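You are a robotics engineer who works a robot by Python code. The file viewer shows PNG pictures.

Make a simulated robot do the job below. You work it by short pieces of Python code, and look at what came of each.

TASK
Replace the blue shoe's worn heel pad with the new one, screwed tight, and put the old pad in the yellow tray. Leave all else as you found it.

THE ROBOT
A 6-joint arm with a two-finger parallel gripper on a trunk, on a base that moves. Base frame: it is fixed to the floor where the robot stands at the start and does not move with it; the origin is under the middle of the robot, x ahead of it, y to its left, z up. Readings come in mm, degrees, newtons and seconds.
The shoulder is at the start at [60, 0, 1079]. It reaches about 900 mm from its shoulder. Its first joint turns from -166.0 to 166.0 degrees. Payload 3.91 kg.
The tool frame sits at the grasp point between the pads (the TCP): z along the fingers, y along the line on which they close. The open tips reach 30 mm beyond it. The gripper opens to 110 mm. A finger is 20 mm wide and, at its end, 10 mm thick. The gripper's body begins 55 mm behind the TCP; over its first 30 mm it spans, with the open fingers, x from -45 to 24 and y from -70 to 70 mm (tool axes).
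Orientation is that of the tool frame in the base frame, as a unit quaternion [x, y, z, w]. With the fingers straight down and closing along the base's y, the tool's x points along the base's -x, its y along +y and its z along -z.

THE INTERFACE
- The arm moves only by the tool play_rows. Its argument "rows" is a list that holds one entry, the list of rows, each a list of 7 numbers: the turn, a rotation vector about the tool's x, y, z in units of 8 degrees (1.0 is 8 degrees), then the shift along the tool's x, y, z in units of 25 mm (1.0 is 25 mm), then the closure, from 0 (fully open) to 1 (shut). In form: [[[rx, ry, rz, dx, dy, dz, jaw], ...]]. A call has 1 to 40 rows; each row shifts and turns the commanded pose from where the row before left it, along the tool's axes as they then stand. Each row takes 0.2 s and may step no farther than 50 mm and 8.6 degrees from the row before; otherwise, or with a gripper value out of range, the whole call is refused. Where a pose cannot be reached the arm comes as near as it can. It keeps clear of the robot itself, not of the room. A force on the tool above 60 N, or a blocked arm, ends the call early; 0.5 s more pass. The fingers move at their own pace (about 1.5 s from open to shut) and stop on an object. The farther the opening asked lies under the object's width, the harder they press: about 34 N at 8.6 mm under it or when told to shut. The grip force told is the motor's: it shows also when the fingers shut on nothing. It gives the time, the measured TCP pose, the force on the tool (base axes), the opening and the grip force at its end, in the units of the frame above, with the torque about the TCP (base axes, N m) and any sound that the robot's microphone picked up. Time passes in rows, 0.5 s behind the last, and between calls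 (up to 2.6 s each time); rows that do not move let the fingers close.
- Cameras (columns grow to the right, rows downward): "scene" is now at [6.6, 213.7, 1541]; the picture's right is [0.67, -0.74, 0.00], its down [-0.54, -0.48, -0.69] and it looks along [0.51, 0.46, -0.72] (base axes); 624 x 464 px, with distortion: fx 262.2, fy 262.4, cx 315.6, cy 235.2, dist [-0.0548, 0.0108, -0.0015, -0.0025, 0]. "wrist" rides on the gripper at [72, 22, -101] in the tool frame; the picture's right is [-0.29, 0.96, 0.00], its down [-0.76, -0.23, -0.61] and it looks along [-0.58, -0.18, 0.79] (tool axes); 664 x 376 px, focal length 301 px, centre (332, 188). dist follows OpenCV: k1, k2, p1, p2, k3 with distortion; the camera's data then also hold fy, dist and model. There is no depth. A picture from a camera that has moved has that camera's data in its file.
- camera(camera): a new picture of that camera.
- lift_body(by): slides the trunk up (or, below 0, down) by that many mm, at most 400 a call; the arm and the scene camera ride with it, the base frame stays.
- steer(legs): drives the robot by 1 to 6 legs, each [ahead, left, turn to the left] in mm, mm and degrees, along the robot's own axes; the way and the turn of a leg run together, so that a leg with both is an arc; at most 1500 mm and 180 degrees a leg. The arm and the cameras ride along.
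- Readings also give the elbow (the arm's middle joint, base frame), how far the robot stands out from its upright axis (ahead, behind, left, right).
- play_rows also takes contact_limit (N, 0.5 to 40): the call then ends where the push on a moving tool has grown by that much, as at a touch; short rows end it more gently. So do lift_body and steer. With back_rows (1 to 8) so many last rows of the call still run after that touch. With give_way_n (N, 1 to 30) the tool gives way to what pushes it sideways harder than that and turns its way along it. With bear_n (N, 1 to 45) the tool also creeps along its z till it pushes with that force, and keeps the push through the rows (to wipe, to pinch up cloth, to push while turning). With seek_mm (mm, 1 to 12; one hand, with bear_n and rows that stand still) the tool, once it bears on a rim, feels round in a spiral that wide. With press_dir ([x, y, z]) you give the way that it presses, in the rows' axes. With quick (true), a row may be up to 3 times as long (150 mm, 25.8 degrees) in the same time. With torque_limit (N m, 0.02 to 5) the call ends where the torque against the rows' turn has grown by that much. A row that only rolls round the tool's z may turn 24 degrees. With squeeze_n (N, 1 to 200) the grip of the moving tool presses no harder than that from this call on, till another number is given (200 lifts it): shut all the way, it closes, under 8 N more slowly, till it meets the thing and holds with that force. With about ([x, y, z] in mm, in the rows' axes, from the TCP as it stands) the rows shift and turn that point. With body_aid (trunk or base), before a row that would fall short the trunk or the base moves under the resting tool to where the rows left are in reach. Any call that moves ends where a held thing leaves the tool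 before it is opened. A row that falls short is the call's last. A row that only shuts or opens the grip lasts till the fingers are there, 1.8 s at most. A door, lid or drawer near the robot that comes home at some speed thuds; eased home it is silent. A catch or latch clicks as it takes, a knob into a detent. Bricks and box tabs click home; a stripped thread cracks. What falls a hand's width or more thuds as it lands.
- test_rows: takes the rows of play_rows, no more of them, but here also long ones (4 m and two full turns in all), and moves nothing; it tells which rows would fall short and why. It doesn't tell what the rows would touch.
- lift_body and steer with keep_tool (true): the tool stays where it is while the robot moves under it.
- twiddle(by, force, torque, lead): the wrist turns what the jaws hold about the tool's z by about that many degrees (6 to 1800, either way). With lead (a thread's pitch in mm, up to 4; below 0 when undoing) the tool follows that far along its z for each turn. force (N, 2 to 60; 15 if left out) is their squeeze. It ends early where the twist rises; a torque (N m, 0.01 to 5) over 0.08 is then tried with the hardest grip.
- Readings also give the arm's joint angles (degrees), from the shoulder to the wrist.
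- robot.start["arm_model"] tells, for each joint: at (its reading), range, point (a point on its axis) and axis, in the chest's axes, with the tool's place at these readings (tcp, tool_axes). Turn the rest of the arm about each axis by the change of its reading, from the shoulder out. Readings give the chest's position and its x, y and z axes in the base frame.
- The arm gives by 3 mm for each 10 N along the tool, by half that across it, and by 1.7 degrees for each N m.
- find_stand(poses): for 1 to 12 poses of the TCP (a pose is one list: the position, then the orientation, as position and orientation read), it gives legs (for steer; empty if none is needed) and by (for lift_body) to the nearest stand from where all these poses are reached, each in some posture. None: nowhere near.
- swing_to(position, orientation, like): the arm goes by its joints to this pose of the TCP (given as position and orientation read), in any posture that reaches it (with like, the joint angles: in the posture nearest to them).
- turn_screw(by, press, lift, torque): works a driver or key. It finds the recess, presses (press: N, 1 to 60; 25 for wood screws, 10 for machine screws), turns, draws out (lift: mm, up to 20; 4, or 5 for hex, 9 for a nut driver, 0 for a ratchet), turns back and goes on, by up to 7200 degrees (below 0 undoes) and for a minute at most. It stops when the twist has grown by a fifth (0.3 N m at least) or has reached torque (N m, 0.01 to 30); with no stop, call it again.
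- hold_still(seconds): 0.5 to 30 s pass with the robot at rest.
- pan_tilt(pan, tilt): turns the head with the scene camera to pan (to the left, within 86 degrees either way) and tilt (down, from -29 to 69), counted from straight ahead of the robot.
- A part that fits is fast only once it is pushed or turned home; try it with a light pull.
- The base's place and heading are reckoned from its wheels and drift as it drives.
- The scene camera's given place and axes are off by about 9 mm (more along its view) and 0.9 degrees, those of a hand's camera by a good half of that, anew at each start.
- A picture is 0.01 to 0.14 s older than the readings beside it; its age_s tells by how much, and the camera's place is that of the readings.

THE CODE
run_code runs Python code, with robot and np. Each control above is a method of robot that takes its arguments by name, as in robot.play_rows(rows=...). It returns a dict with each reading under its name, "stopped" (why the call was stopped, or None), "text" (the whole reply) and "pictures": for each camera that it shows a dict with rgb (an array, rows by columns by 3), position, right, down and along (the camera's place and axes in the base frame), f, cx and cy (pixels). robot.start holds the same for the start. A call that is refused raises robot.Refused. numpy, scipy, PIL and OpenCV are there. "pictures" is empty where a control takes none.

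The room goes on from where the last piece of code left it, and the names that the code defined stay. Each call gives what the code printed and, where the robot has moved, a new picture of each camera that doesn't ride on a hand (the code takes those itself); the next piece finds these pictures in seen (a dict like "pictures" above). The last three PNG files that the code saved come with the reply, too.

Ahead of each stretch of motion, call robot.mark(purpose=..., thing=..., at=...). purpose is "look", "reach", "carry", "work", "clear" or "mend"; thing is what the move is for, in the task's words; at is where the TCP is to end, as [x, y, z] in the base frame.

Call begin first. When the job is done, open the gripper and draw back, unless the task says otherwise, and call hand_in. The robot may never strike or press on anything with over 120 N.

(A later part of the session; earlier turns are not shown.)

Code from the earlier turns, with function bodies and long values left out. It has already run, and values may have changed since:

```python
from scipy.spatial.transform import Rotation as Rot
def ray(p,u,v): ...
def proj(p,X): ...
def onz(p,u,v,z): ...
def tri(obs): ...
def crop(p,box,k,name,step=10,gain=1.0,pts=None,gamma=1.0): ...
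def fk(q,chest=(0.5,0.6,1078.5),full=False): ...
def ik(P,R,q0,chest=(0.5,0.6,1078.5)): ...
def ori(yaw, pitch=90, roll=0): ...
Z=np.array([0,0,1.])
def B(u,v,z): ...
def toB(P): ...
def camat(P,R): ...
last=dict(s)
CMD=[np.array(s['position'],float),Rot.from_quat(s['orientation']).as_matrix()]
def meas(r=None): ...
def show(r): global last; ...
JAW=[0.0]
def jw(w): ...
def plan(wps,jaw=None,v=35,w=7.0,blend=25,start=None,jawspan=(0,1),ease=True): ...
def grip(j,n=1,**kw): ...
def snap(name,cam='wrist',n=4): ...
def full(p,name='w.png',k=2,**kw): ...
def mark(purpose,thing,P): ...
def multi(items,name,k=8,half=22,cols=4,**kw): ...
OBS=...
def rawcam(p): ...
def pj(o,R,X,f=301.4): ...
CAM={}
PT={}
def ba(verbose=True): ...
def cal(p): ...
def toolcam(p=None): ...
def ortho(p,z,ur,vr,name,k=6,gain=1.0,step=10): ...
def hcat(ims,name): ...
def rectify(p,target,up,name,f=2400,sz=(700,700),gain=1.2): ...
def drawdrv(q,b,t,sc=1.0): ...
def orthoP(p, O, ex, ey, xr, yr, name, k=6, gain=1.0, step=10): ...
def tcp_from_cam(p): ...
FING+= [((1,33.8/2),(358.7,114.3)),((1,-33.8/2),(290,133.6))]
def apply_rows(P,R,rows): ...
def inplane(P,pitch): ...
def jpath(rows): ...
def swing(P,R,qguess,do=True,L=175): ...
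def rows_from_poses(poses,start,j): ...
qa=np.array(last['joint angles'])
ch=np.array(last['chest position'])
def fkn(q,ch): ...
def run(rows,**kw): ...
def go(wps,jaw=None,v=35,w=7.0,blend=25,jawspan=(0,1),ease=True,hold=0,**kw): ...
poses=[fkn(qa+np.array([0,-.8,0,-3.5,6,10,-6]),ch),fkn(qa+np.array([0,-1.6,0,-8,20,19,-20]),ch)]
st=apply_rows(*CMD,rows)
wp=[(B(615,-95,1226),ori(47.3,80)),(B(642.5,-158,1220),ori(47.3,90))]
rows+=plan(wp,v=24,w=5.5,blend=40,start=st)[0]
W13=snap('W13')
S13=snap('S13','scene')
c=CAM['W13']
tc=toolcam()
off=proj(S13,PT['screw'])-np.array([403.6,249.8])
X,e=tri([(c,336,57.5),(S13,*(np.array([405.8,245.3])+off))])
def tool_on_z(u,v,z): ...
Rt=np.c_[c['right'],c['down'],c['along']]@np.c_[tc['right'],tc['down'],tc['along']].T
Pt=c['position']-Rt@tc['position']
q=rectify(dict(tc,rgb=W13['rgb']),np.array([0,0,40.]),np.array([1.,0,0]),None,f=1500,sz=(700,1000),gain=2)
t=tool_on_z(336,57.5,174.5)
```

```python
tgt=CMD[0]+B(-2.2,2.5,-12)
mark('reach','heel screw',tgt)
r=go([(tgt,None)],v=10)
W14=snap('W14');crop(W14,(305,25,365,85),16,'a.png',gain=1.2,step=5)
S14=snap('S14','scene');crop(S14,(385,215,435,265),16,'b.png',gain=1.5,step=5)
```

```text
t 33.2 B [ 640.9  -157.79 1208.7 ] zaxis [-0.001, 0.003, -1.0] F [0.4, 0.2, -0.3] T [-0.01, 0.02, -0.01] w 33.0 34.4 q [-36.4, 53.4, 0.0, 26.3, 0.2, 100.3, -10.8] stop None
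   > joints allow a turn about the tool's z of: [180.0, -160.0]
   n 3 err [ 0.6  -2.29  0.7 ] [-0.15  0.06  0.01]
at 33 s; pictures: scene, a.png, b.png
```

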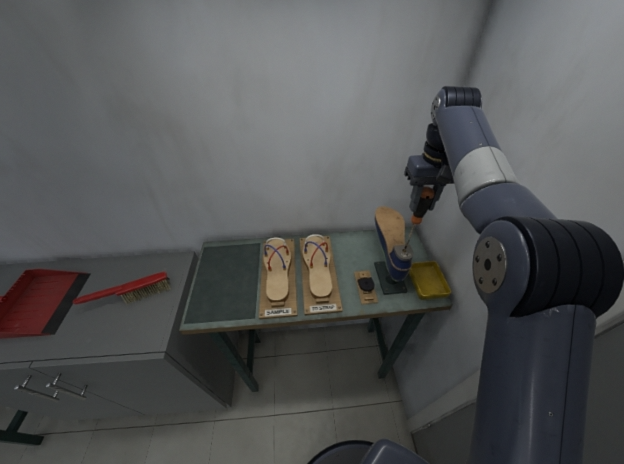

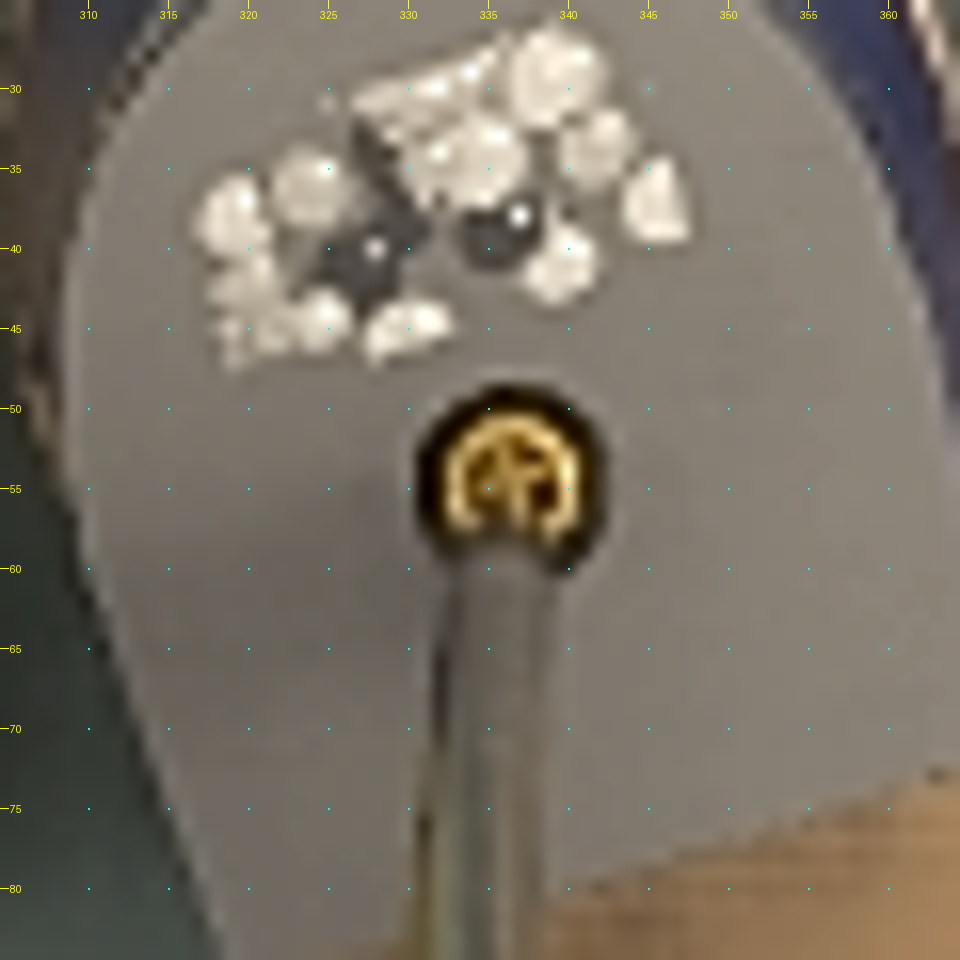

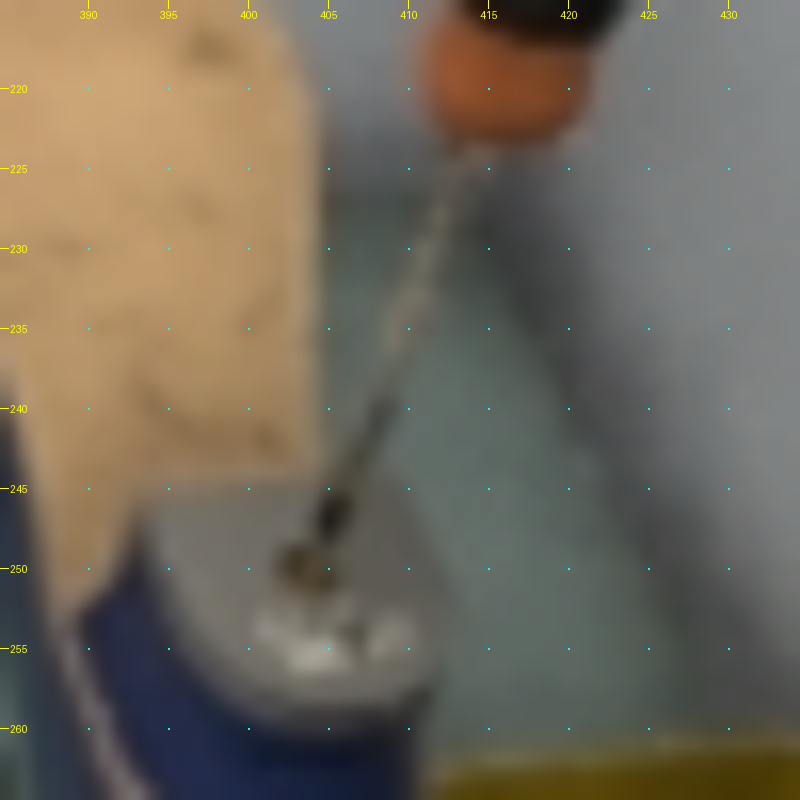

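```python
mark('work','heel screw',CMD[0])
PRE=[CMD[0].copy(),CMD[1].copy()]
r=robot.turn_screw(by=-1440,press=18,lift=4);show(r);CMD[:]=meas(r)
W15=snap('W15');crop(W15,(270,0,400,200),5,'a.png',gain=1.2)
S15=snap('S15','scene');crop(S15,(370,160,470,270),9,'b.png',gain=1.5)
```

```text
t 92.5 B [ 642.31 -154.59 1205.6 ] zaxis [0.006, 0.016, -1.0] F [-0.8, -0.2, -1.7] T [0.02, -0.01, -0.05] w 32.9 34.1 q [-36.5, 53.1, 0.0, 27.3, 1.0, 99.4, -128.6] stop None
   > turned: -565.0
at 93 s; pictures: scene, a.png, b.png
```

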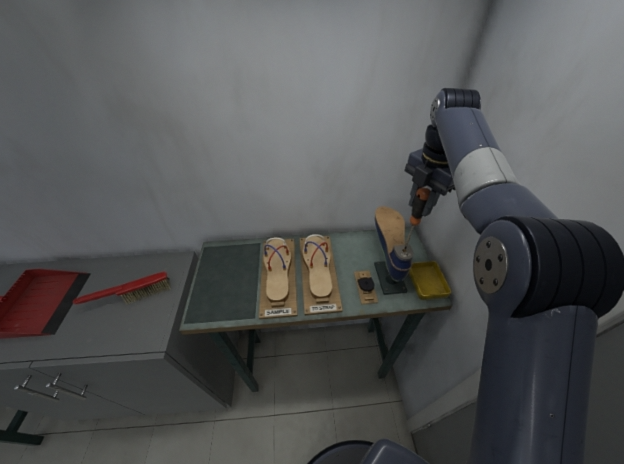

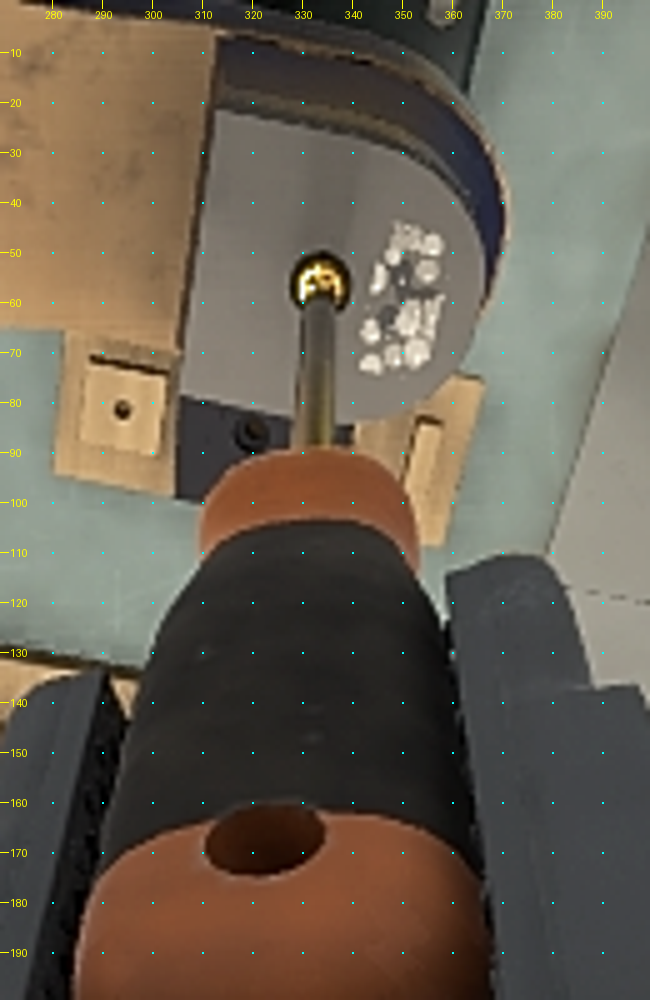

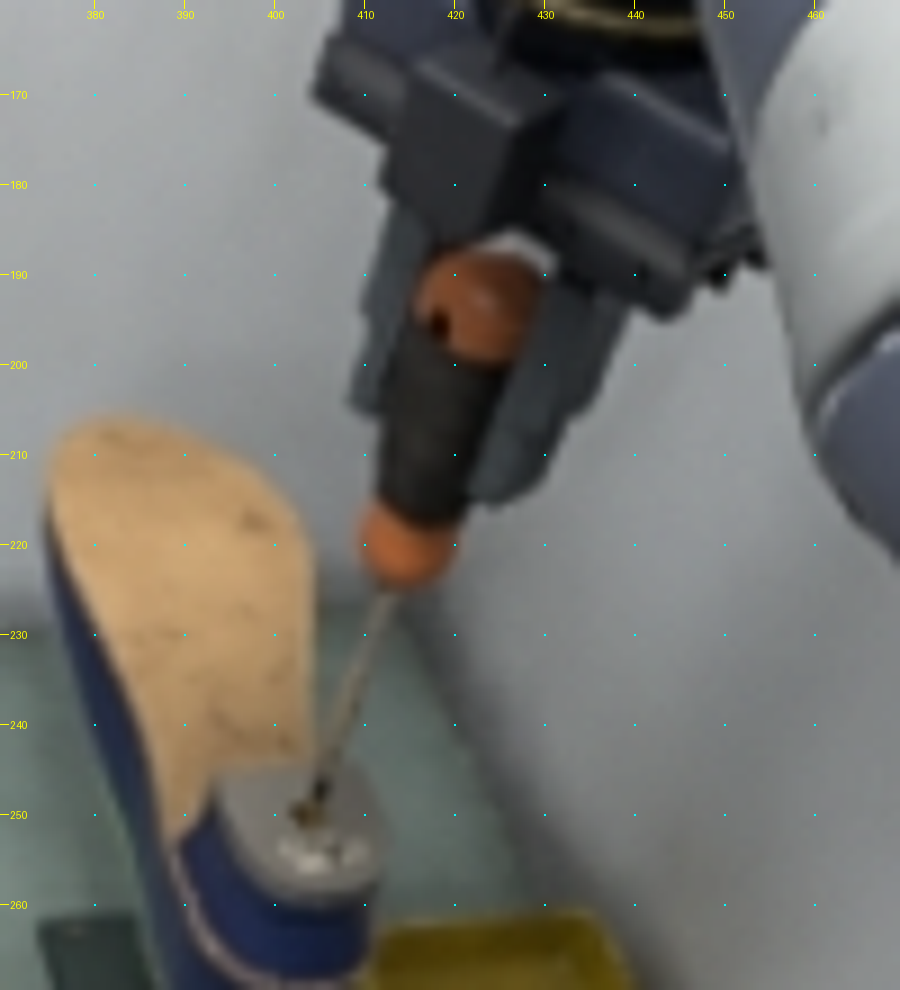

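```python
r=robot.turn_screw(by=-1440,press=14,lift=4);show(r);CMD[:]=meas(r)
W16=snap('W16');print(toB(tcp_from_cam(W16)[0]),toB(tcp_from_cam(W15)[0]))
multi([('W14',335,55),('W15',335,55),('W16',335,55)],'a.png',k=14,half=16)
S16=snap('S16','scene');crop(S16,(370,160,470,270),9,'b.png',gain=1.5)
```

```text
t 142.2 B [ 641.78 -151.81 1209.3 ] zaxis [0.004, 0.011, -1.0] F [0.1, 1.0, -0.3] T [0.03, 0.0, -0.02] w 32.6 33.6 q [-36.7, 52.8, 0.0, 27.2, 0.7, 99.7, -108.6] stop None
   > turned: -912.0
[ 642.07 -152.99 1209.12] [ 642.8  -155.19 1205.32]
at 142 s; pictures: scene, a.png, b.png
```

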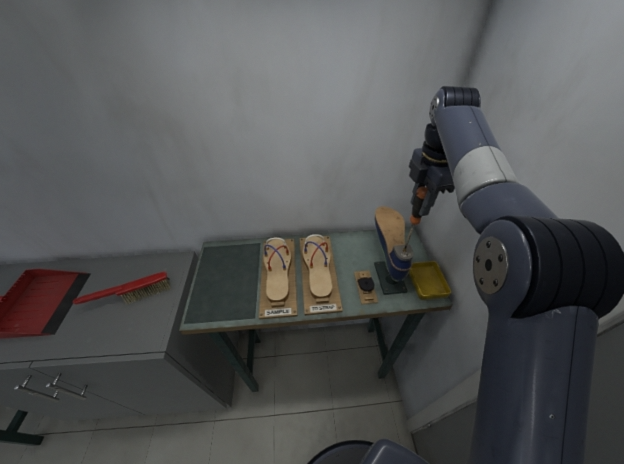

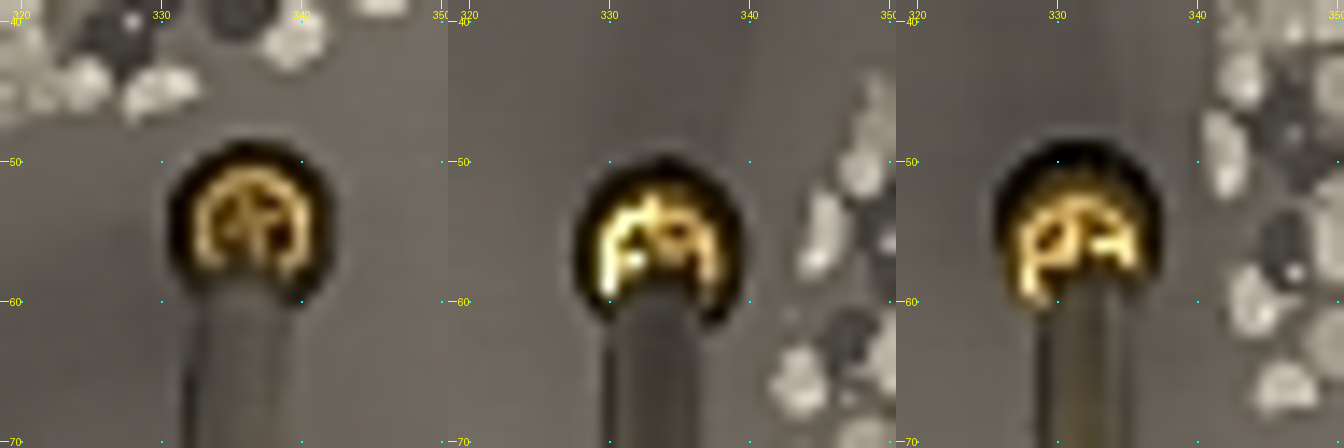

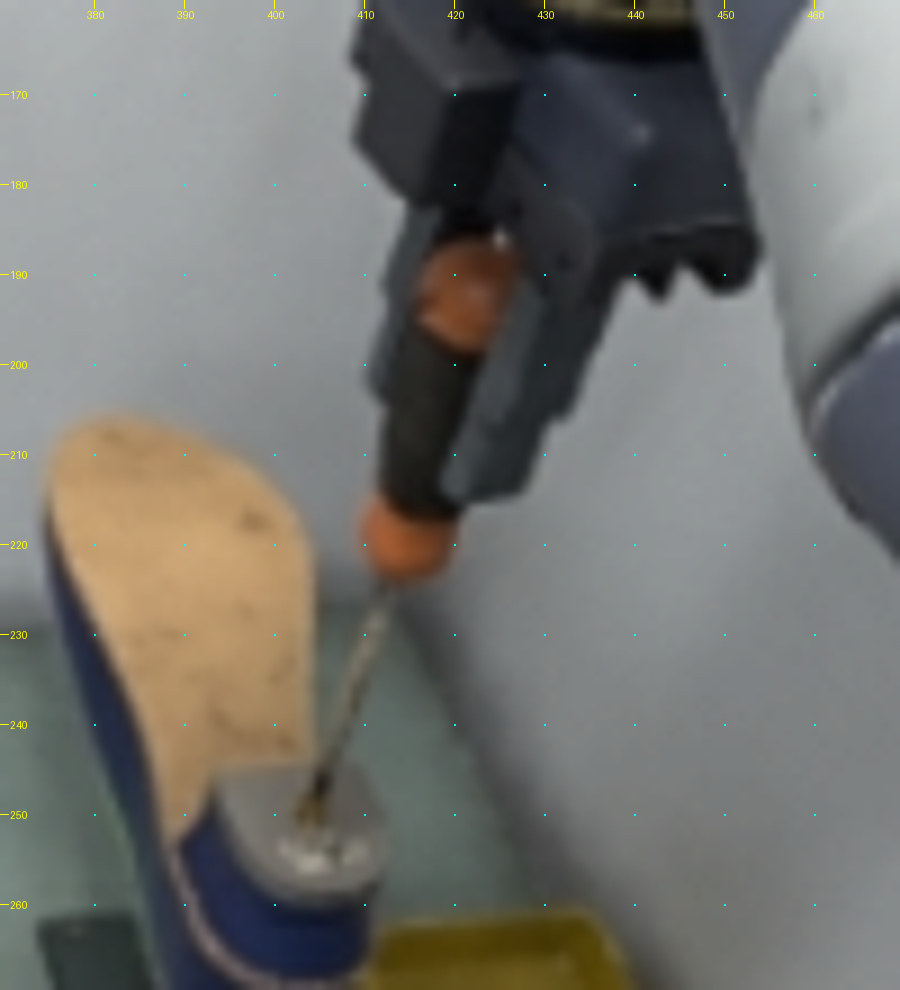

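```python
r=robot.turn_screw(by=-720,press=12,lift=4);show(r);CMD[:]=meas(r)
W17=snap('W17');print(toB(tcp_from_cam(W17)[0]))
multi([('W15',333,55),('W16',333,55),('W17',333,55)],'a.png',k=14,half=16)
S17=snap('S17','scene');crop(S17,(370,160,470,270),9,'b.png',gain=1.5)
```

```text
t 180.8 B [ 641.89 -152.53 1204.9 ] zaxis [0.005, 0.007, -1.0] F [-1.0, -0.4, -0.4] T [0.03, 0.01, 0.02] w 32.5 33.9 q [-36.8, 52.6, 0.0, 28.1, 0.5, 99.0, -81.4] stop None
   > turned: -719.0
[ 641.62 -151.91 1206.44]
at 181 s; pictures: scene, a.png, b.png
```

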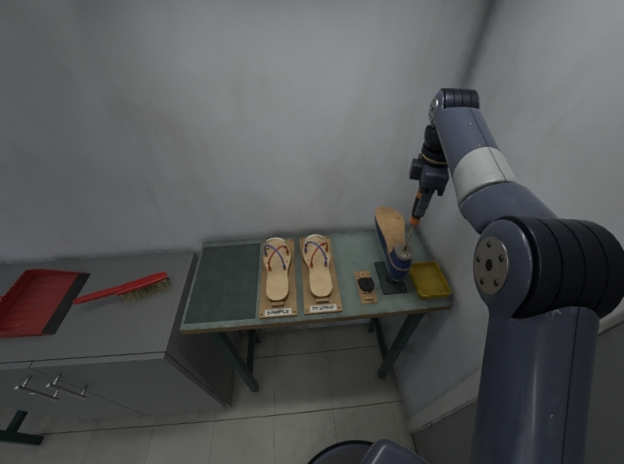

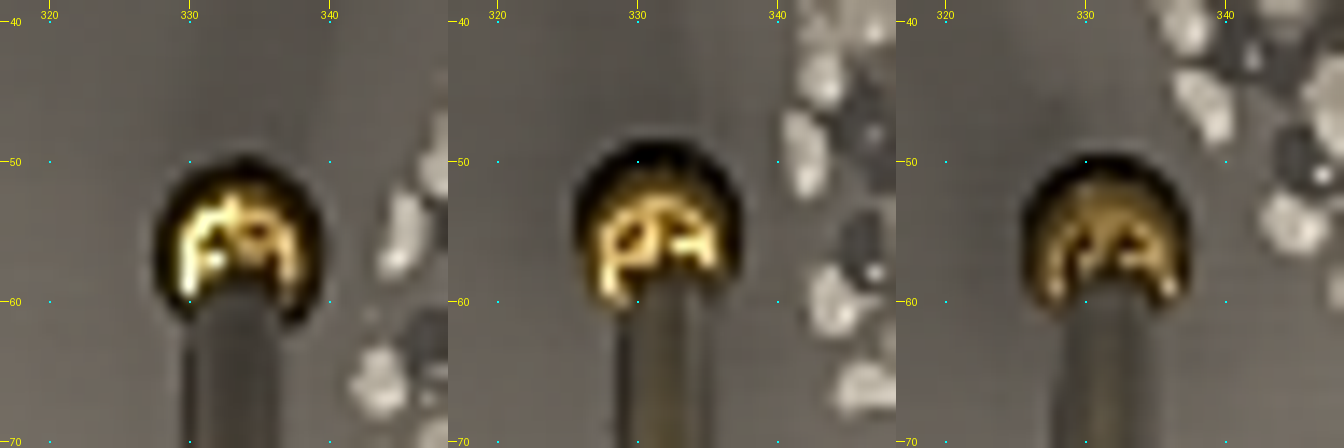

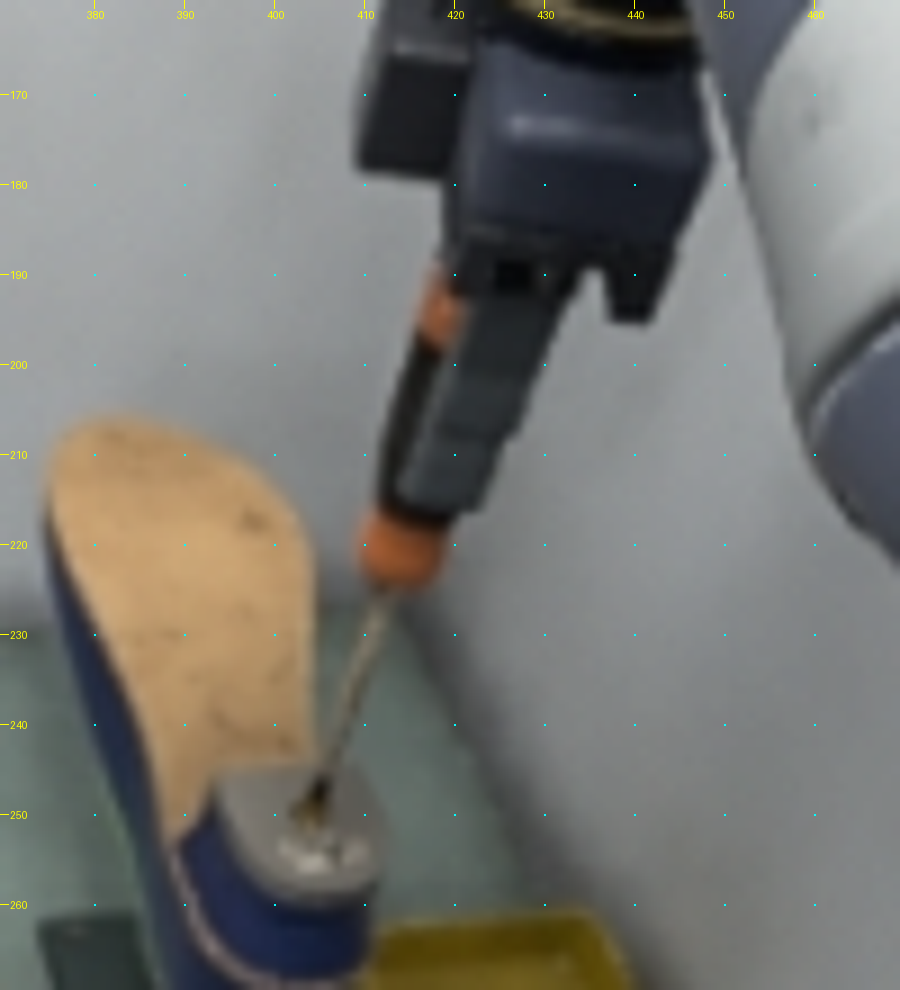

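```python
mark('clear','heel screw',CMD[0]+Z*24)
r=go([(CMD[0]+Z*24,None)],v=10)
W18=snap('W18');print(toB(tcp_from_cam(W18)[0]))
multi([('W13',335,50),('W18',333,50)],'a.png',k=18,half=18)
S18=snap('S18','scene');crop(S18,(385,215,435,265),16,'b.png',gain=1.5,step=5)
```

```text
t 182.1 B [ 642.62 -153.76 1230.5 ] zaxis [0.005, 0.007, -1.0] F [-0.3, -0.3, -0.9] T [-0.02, 0.01, 0.0] w 32.5 34.2 q [-36.8, 53.6, 0.0, 22.1, 0.6, 104.0, -81.3] stop None
   > joints allow a turn about the tool's z of: [250.0, -90.0]
   n 5 err [ 0.73 -1.23  1.6 ] [-0. -0. -0.]
[ 642.24 -153.33 1230.61]
at 182 s; pictures: scene, a.png, b.png
```

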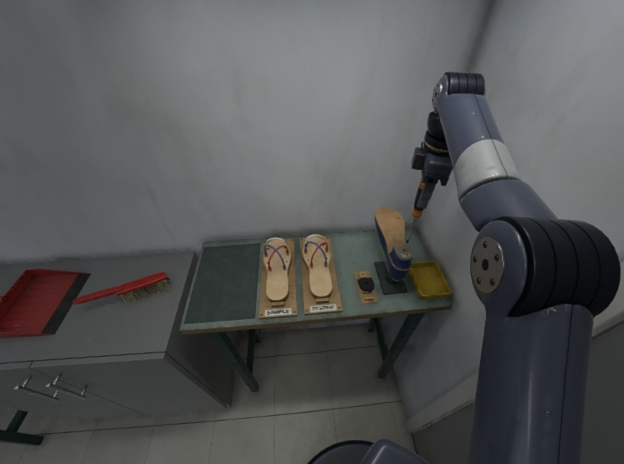

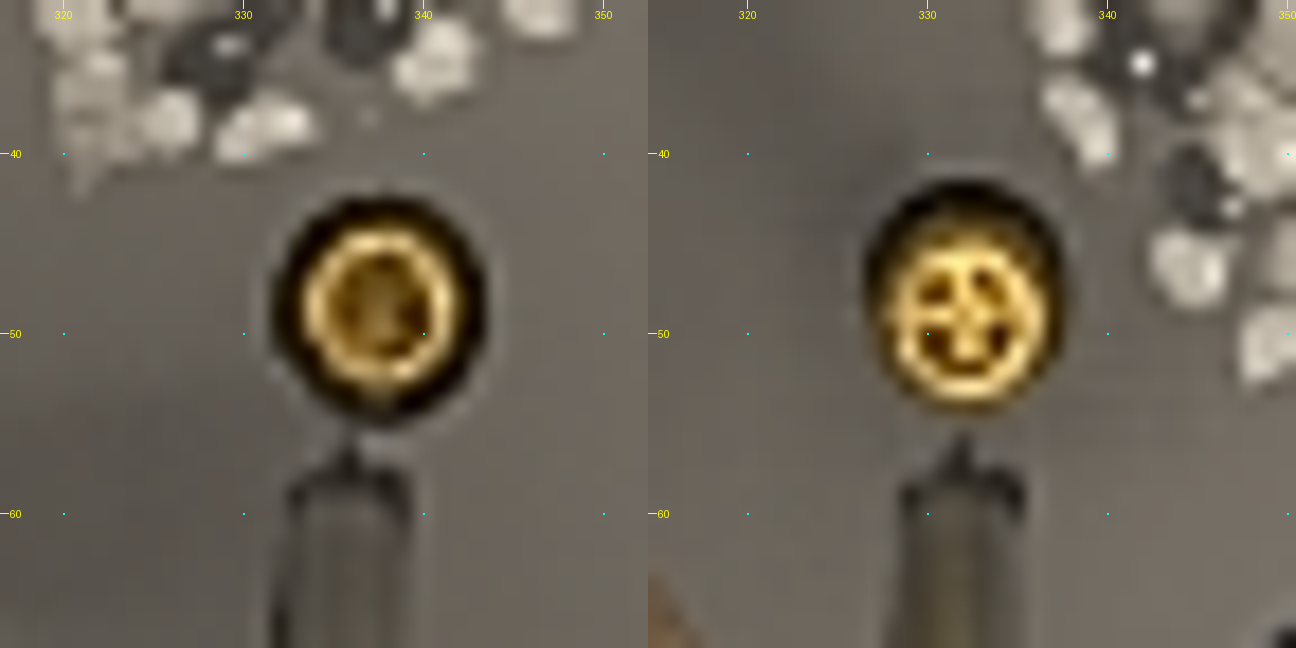

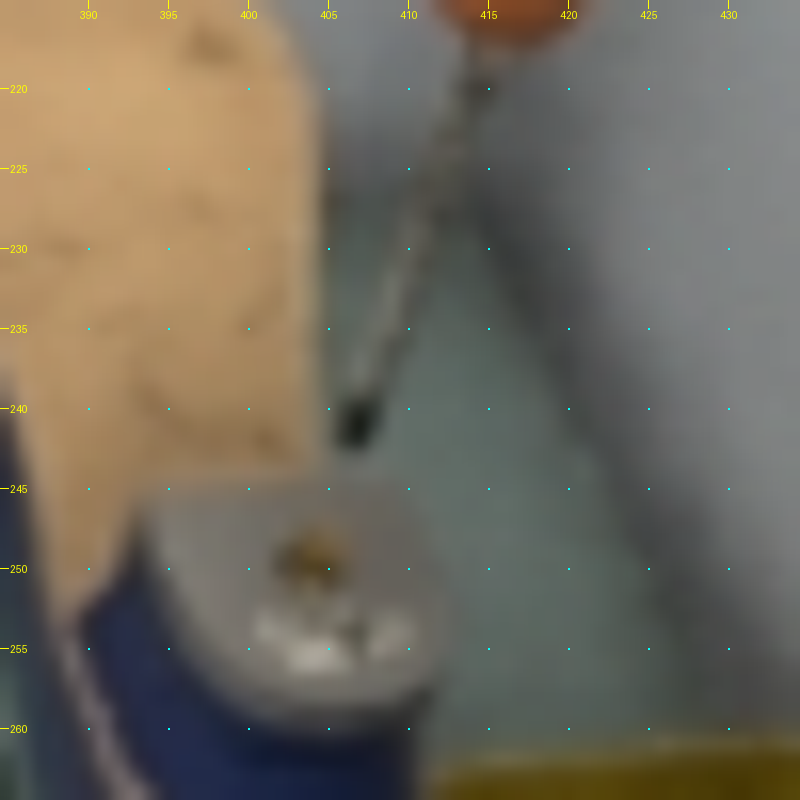

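```python
CMD[0]=CMD[0]+B(.5,-.8,1.3)
mark('carry','screwdriver',B(550,-13,866))
Pa=B(610,-85,1226);Pb=B(565,-35,1125)
r=go([(Pa,inplane(Pa,78)@Rot.from_euler('z',-25,degrees=True).as_matrix()),(Pb,inplane(Pb,49))],v=26,w=7,blend=40)
W19=snap('W19');c=cal(W19);u,v=proj(c,PT['screw'])
crop(W19,(int(u)-45,int(v)-35,int(u)+45,int(v)+35),13,'a.png',gain=1.3)
d=PT['screw']-c['position'];d[2]=0;d/=np.linalg.norm(d)
orthoP(c,PT['screw'],np.cross(d,Z),Z,(-30,30),(-25,20),'b.png',18,1.3,5)
```

```text
t 186.3 B [ 566.58  -34.79 1122.4 ] zaxis [0.655, 0.011, -0.756] F [0.5, 0.6, -0.9] T [-0.01, 0.03, 0.0] w 32.5 34.2 q [-48.2, 24.6, 0.0, 98.2, 0.4, 16.4, -0.5] stop None
   > joints allow a turn about the tool's z of: [170.0, -170.0]
   n 15 err [ 1.58  0.21 -2.6 ] [0.01 0.07 0.03]
at 186 s; pictures: scene, a.png, b.png
```

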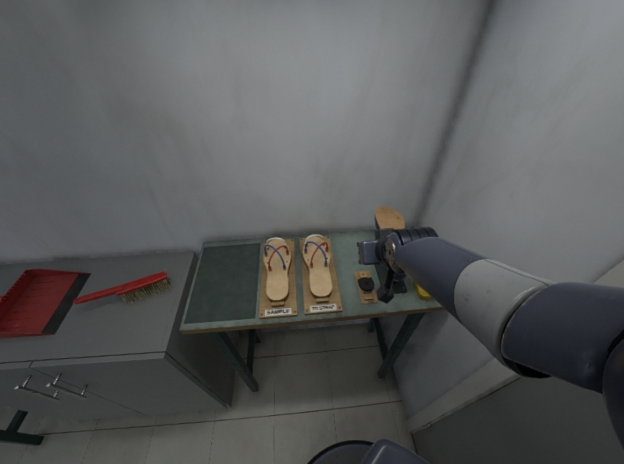

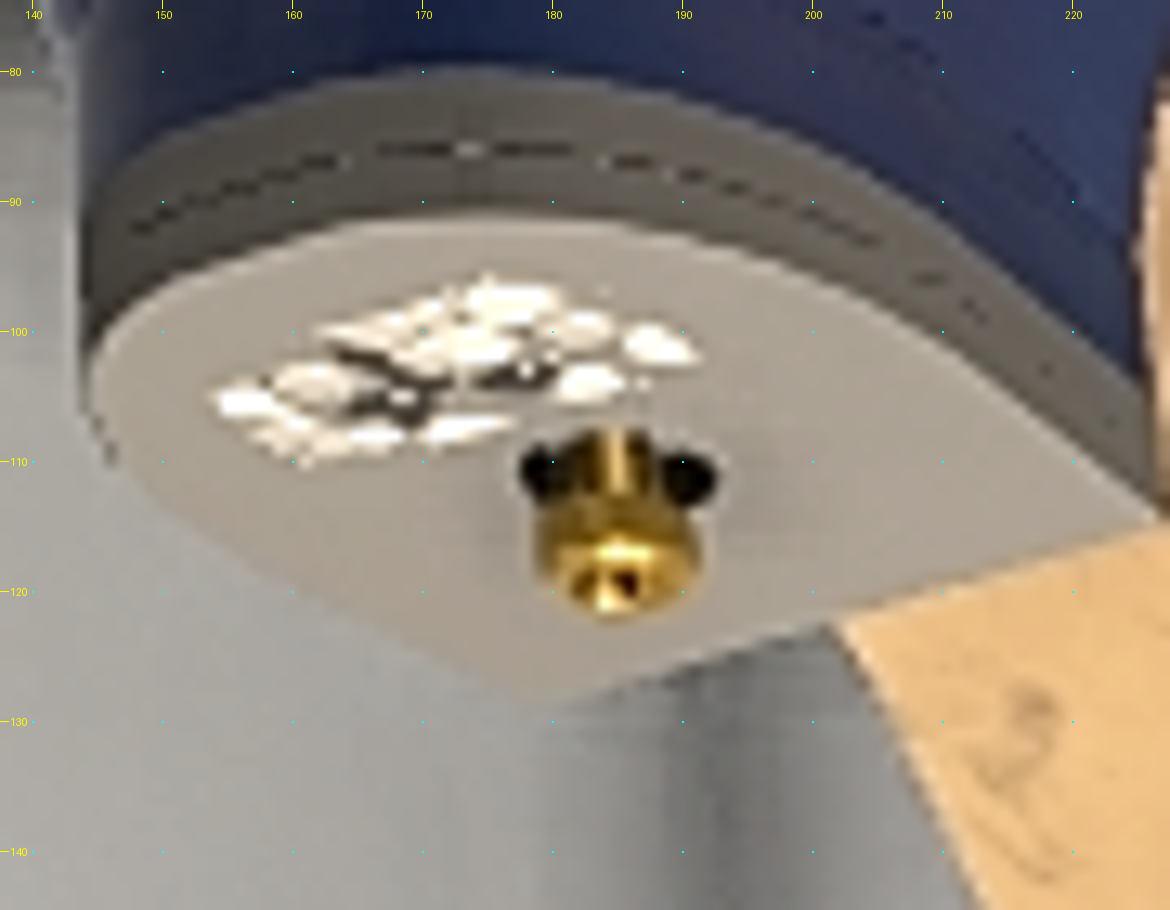

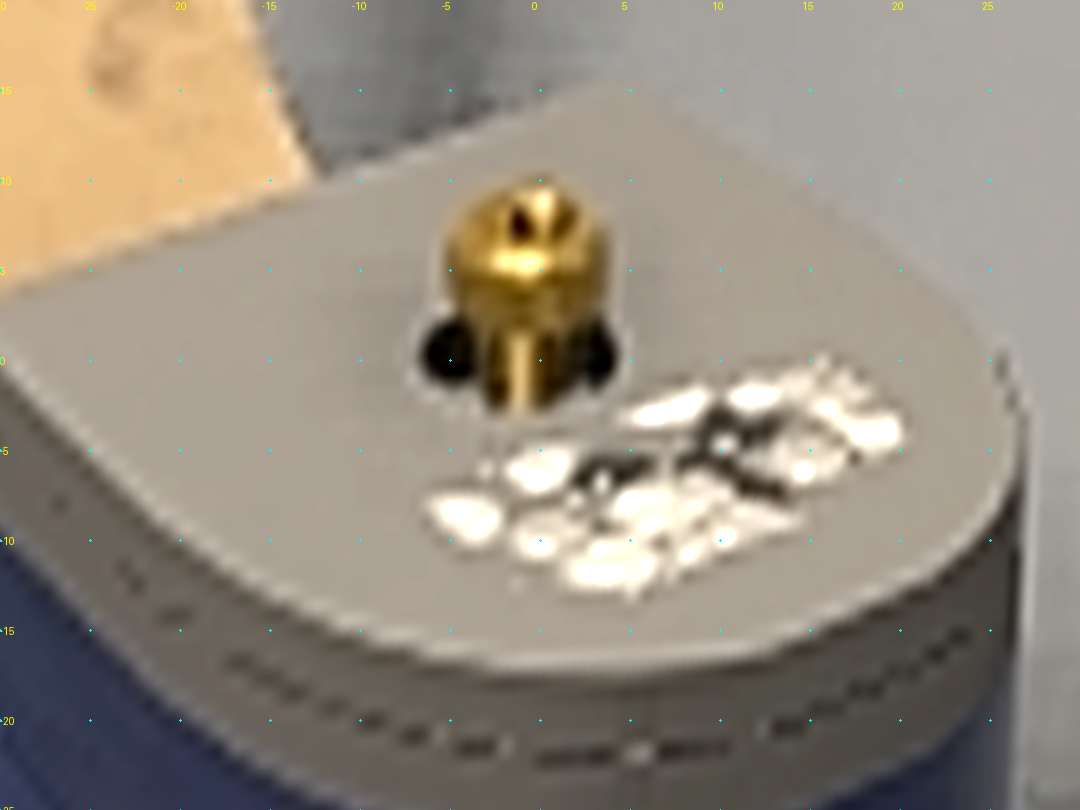

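```python
Pa=B(552,-17,1000)
r=go([(Pa,inplane(Pa,17)),(B(551,-12,905),ori(50.4,3.2)),(B(551,-12,875),ori(50.4,3.2))],v=28,w=7,blend=40)
if not r['stopped'] and 'out of reach' not in r['text']:
    r=go([(B(551,-12,862),None)],v=2,ease=False,contact_limit=2.5)
W20=snap('W20');print(toB(tcp_from_cam(W20)[0]))
crop(W20,(220,100,460,280),5,'a.png',gain=2)
S20=snap('S20','scene');crop(S20,(300,250,420,360),9,'b.png',gain=1.5)
```

```text
t 189.4 B [552.15 -11.77 872.5 ] zaxis [0.997, 0.05, -0.056] F [0.0, 0.1, -0.7] T [-0.04, 0.06, 0.03] w 32.5 34.0 q [-51.4, 82.6, 0.0, 100.9, 1.1, -90.4, 0.0] stop None
   > joints allow a turn about the tool's z of: [170.0, -170.0]
   n 11 err [ 1.15  0.23 -2.5 ] [0.24 0.03 0.  ]
t 191.2 B [551.07 -10.6  867.1 ] zaxis [0.997, 0.052, -0.054] F [0.9, 0.1, 0.7] T [0.01, -0.02, -0.02] w 32.5 34.1 q [-51.5, 83.8, 0.0, 100.1, 1.3, -90.9, 0.1] stop stopped in row 7: the force on the tool changed by as much as was asked; the commanded pose now lies on the row's line, as far along as the tool got
   > joints allow a turn about the tool's z of: [170.0, -170.0]
   > stopped in row 7: the force on the tool changed by as much as was asked; the commanded pose now lies on the row's line, as far along as the tool got
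   n 7 err [0.07 1.4  5.1 ] [ 0.1  -0.12 -0.07]
[552.88 -10.92 866.77]
at 191 s; pictures: scene, a.png, b.png
```

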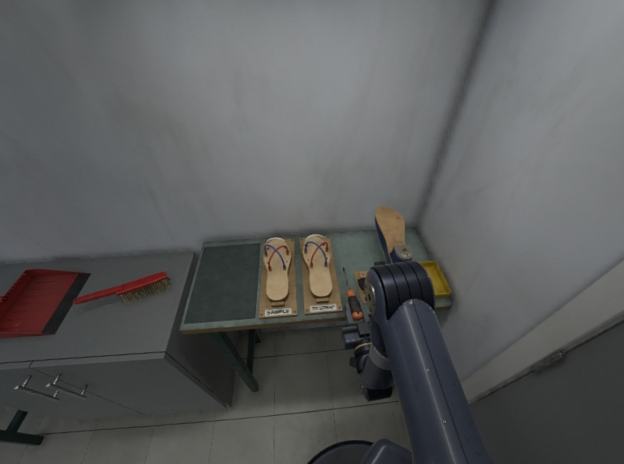

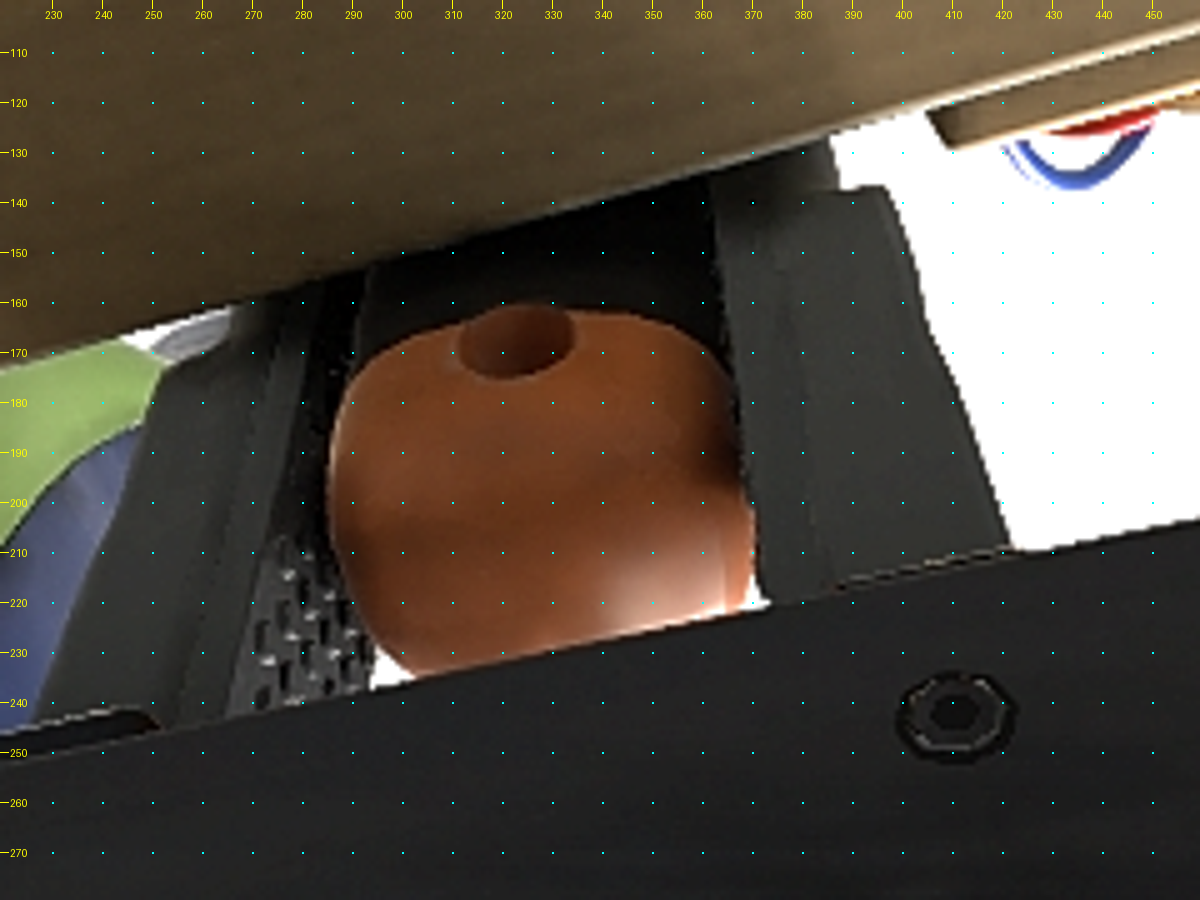

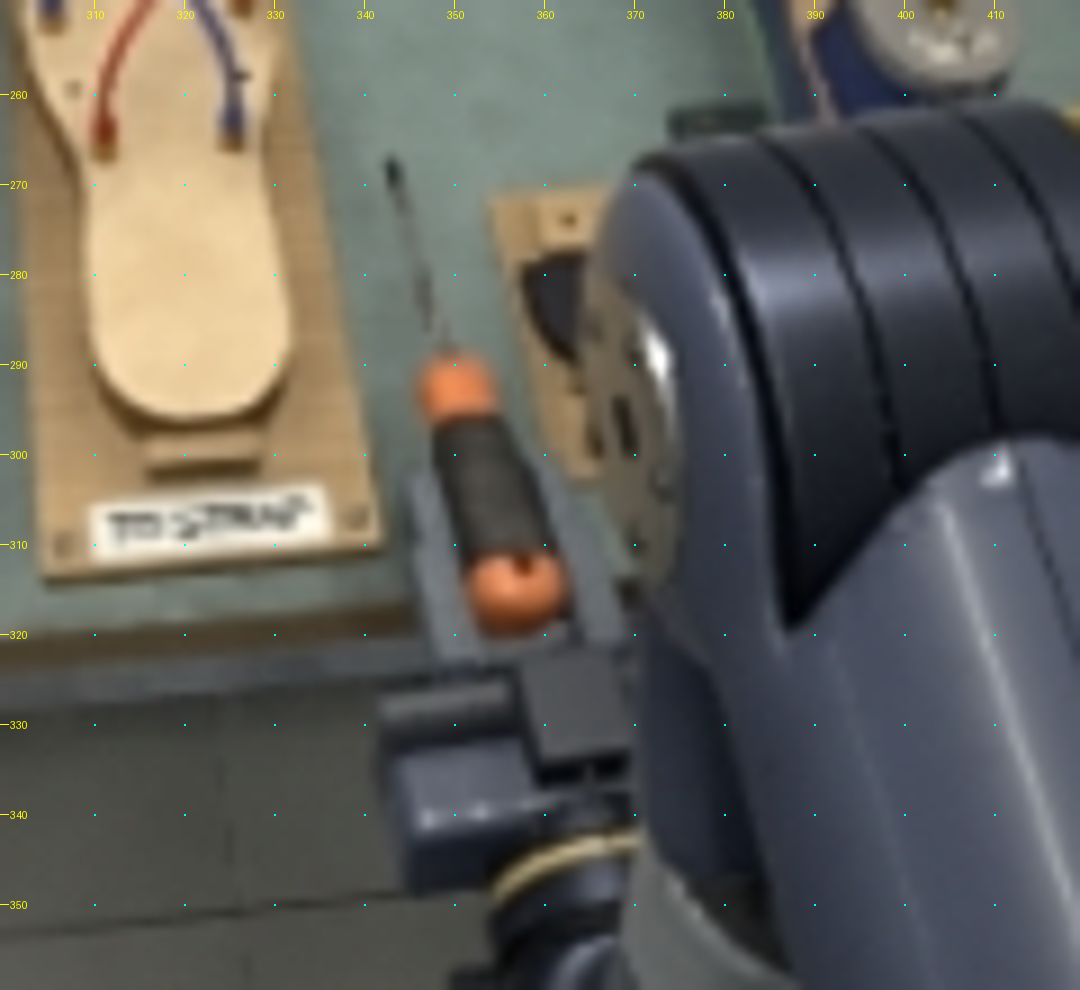

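```python
CMD[0]=(CMD[0]+tcp_from_cam(W20)[0])/2;CMD[1]=ori(50.4,3.2)
PARK=[CMD[0].copy(),CMD[1].copy()]
mark('clear','screwdriver',B(548,-12,905))
grip(jw(44))
SC=PT['screw'].copy()
mark('reach','heel screw',SC+Z*32)
Pa=B(552,-17,960);Pb=B(580,-35,1030)
r=go([(B(549,-11,905),ori(50.4,4)),(Pa,inplane(Pa,25)),(Pb,inplane(Pb,68))],v=30,w=8,blend=30)
W21=snap('W21');full(W21,'c.png')
r=go([(B(610,-85,1085),ori(47.3,84)),(SC+Z*62,ori(47.3)),(SC+Z*48,ori(47.3))],jaw=jw(22),v=26,w=7,blend=25)
W22=snap('W22');print(toB(tcp_from_cam(W22)[0]))
crop(W22,(260,50,400,200),7,'a.png',gain=1.3)
```

```text
t 191.9 B [550.58 -10.51 865.2 ] zaxis [0.997, 0.048, -0.057] F [-0.4, 0.5, -0.1] T [0.01, -0.01, 0.02] w 43.6 0.1 q [-51.5, 83.9, 0.0, 100.1, 1.3, -90.9, 0.0] stop None
   > mean force: [0.12, 0.27, 0.3]
   > joints allow a turn about the tool's z of: [170.0, -170.0]
t 194.7 B [ 576.01  -36.3  1030.2 ] zaxis [0.376, 0.01, -0.927] F [-0.7, 0.4, 0.2] T [0.02, 0.03, 0.01] w 43.6 0.1 q [-48.0, 38.9, 0.0, 87.6, 0.6, 31.3, -0.8] stop None
   > joints allow a turn about the tool's z of: [170.0, -170.0]
   n 12 err [-3.99 -1.3   0.2 ] [-0.2  -0.08  0.08]
t 197.3 B [ 639.62 -154.49 1070.3 ] zaxis [-0.001, 0.003, -1.0] F [0.1, -0.1, -0.7] T [0.02, -0.01, 0.02] w 21.5 0.0 q [-36.8, 55.9, 0.0, 45.3, 0.2, 78.8, -10.7] stop None
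   > joints allow a turn about the tool's z of: [180.0, -160.0]
   n 9 err [-3.   -1.33 -1.11] [-0.15  0.06 -0.09]
[ 640.65 -154.79 1071.69]
at 197 s; pictures: scene, c.png, a.png
```

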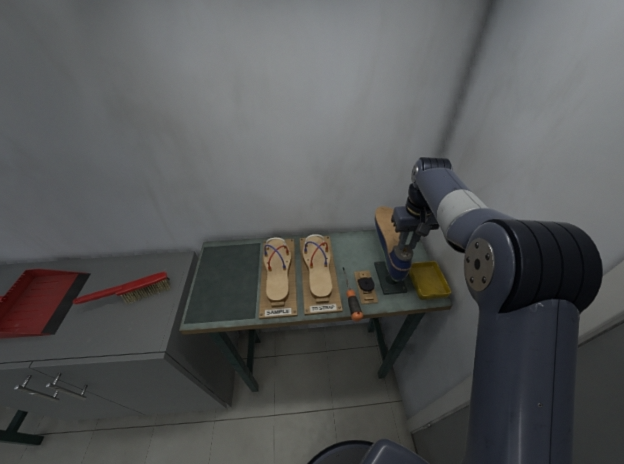

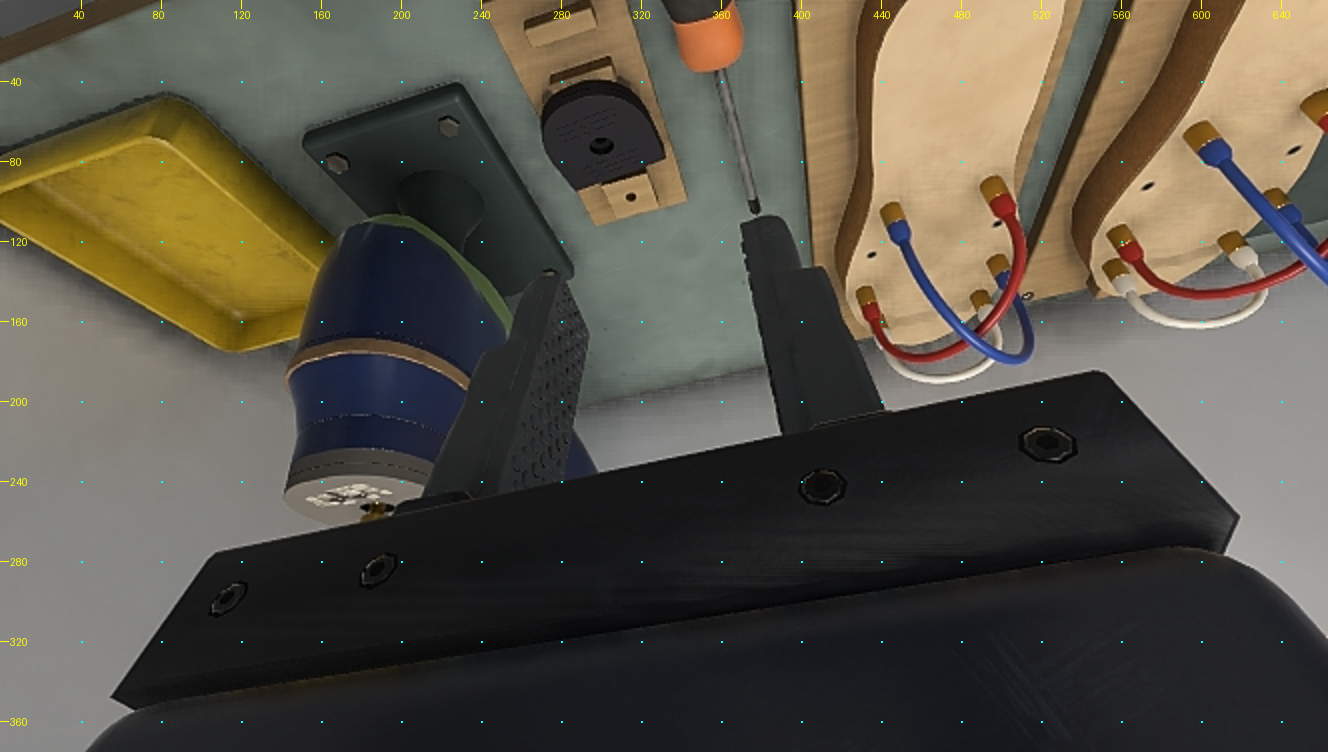

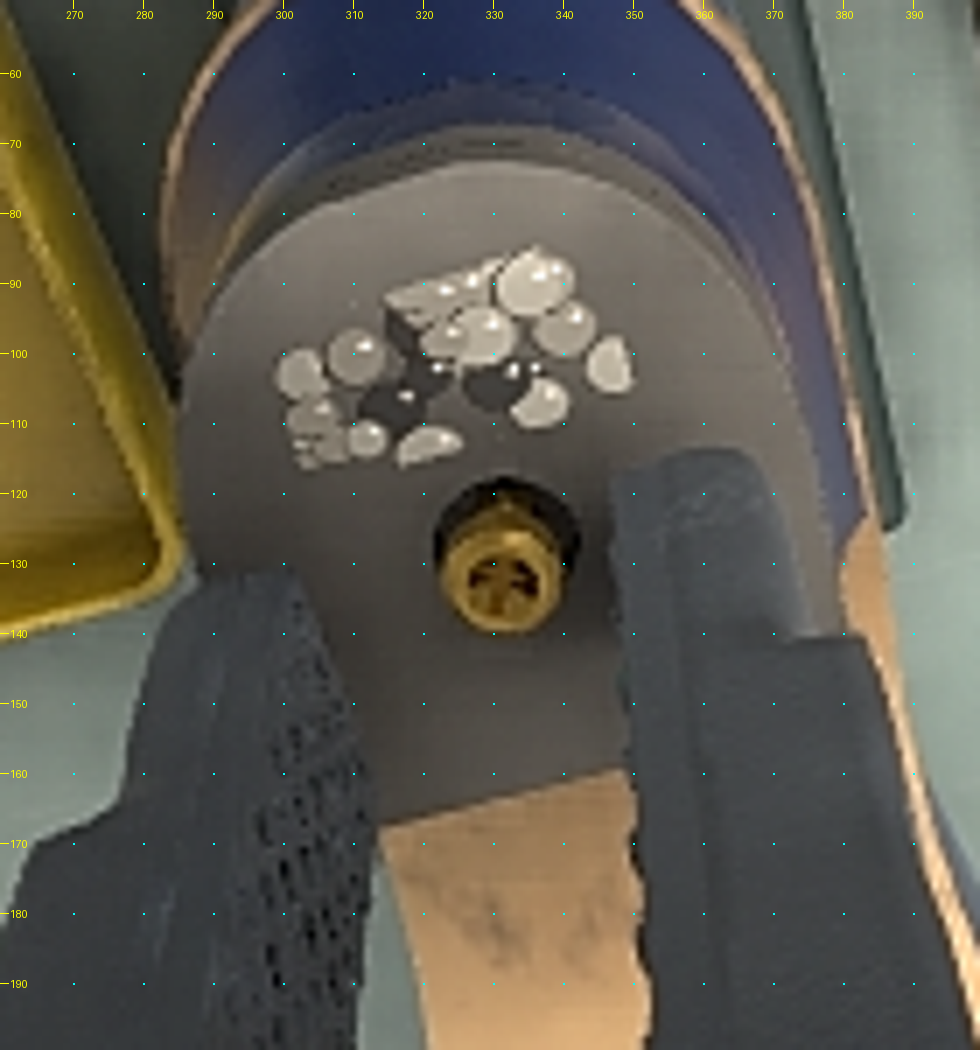

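```python
OBS['screw']['W22']=(331.9,126.8)
FING+=[((1,21.5/2),(346.6,117.5)),((1,-21.5/2),(301.8,130.5))]
multi([('W21',300,72),('W21',315,98),('W21',225,63),('W21',168,81),('W21',435,126),('W21',330,80),('W21',295,103),('W21',340,100)],'b.png',gain=1.5)
a=tool_on_z(331.9,126.8,47.6);b=tool_on_z(331.3,132.7,40);print(a,b)
d=CMD[1]@np.array([(a[0]+b[0])/2,(a[1]+b[1])/2,47.6-32.3])
r=go([(CMD[0]+d,None)],jaw=jw(18),v=8,contact_limit=4)
W23=snap('W23');print(toB(tcp_from_cam(W23)[0]))
tc=toolcam()
crop(W23,(280,100,380,190),10,'a.png',gain=1.5,pts=[proj(tc,[0,0,32.3]),proj(tc,[0,0,24.7])])
```

```text
[-2.04  0.52 47.6 ] [-1.59  0.35 40.  ]
t 198.5 B [ 642.38 -152.76 1053.6 ] zaxis [-0.003, 0.003, -1.0] F [0.3, 0.5, -1.0] T [-0.01, 0.01, 0.0] w 17.9 0.0 q [-37.0, 57.1, 0.0, 45.8, 0.2, 77.2, -10.5] stop None
   > joints allow a turn about the tool's z of: [180.0, -160.0]
   n 4 err [-2.05 -0.04 -2.51] [-0.2   0.16 -0.09]
[ 642.67 -152.72 1054.23]
at 198 s; pictures: scene, b.png, a.png
```

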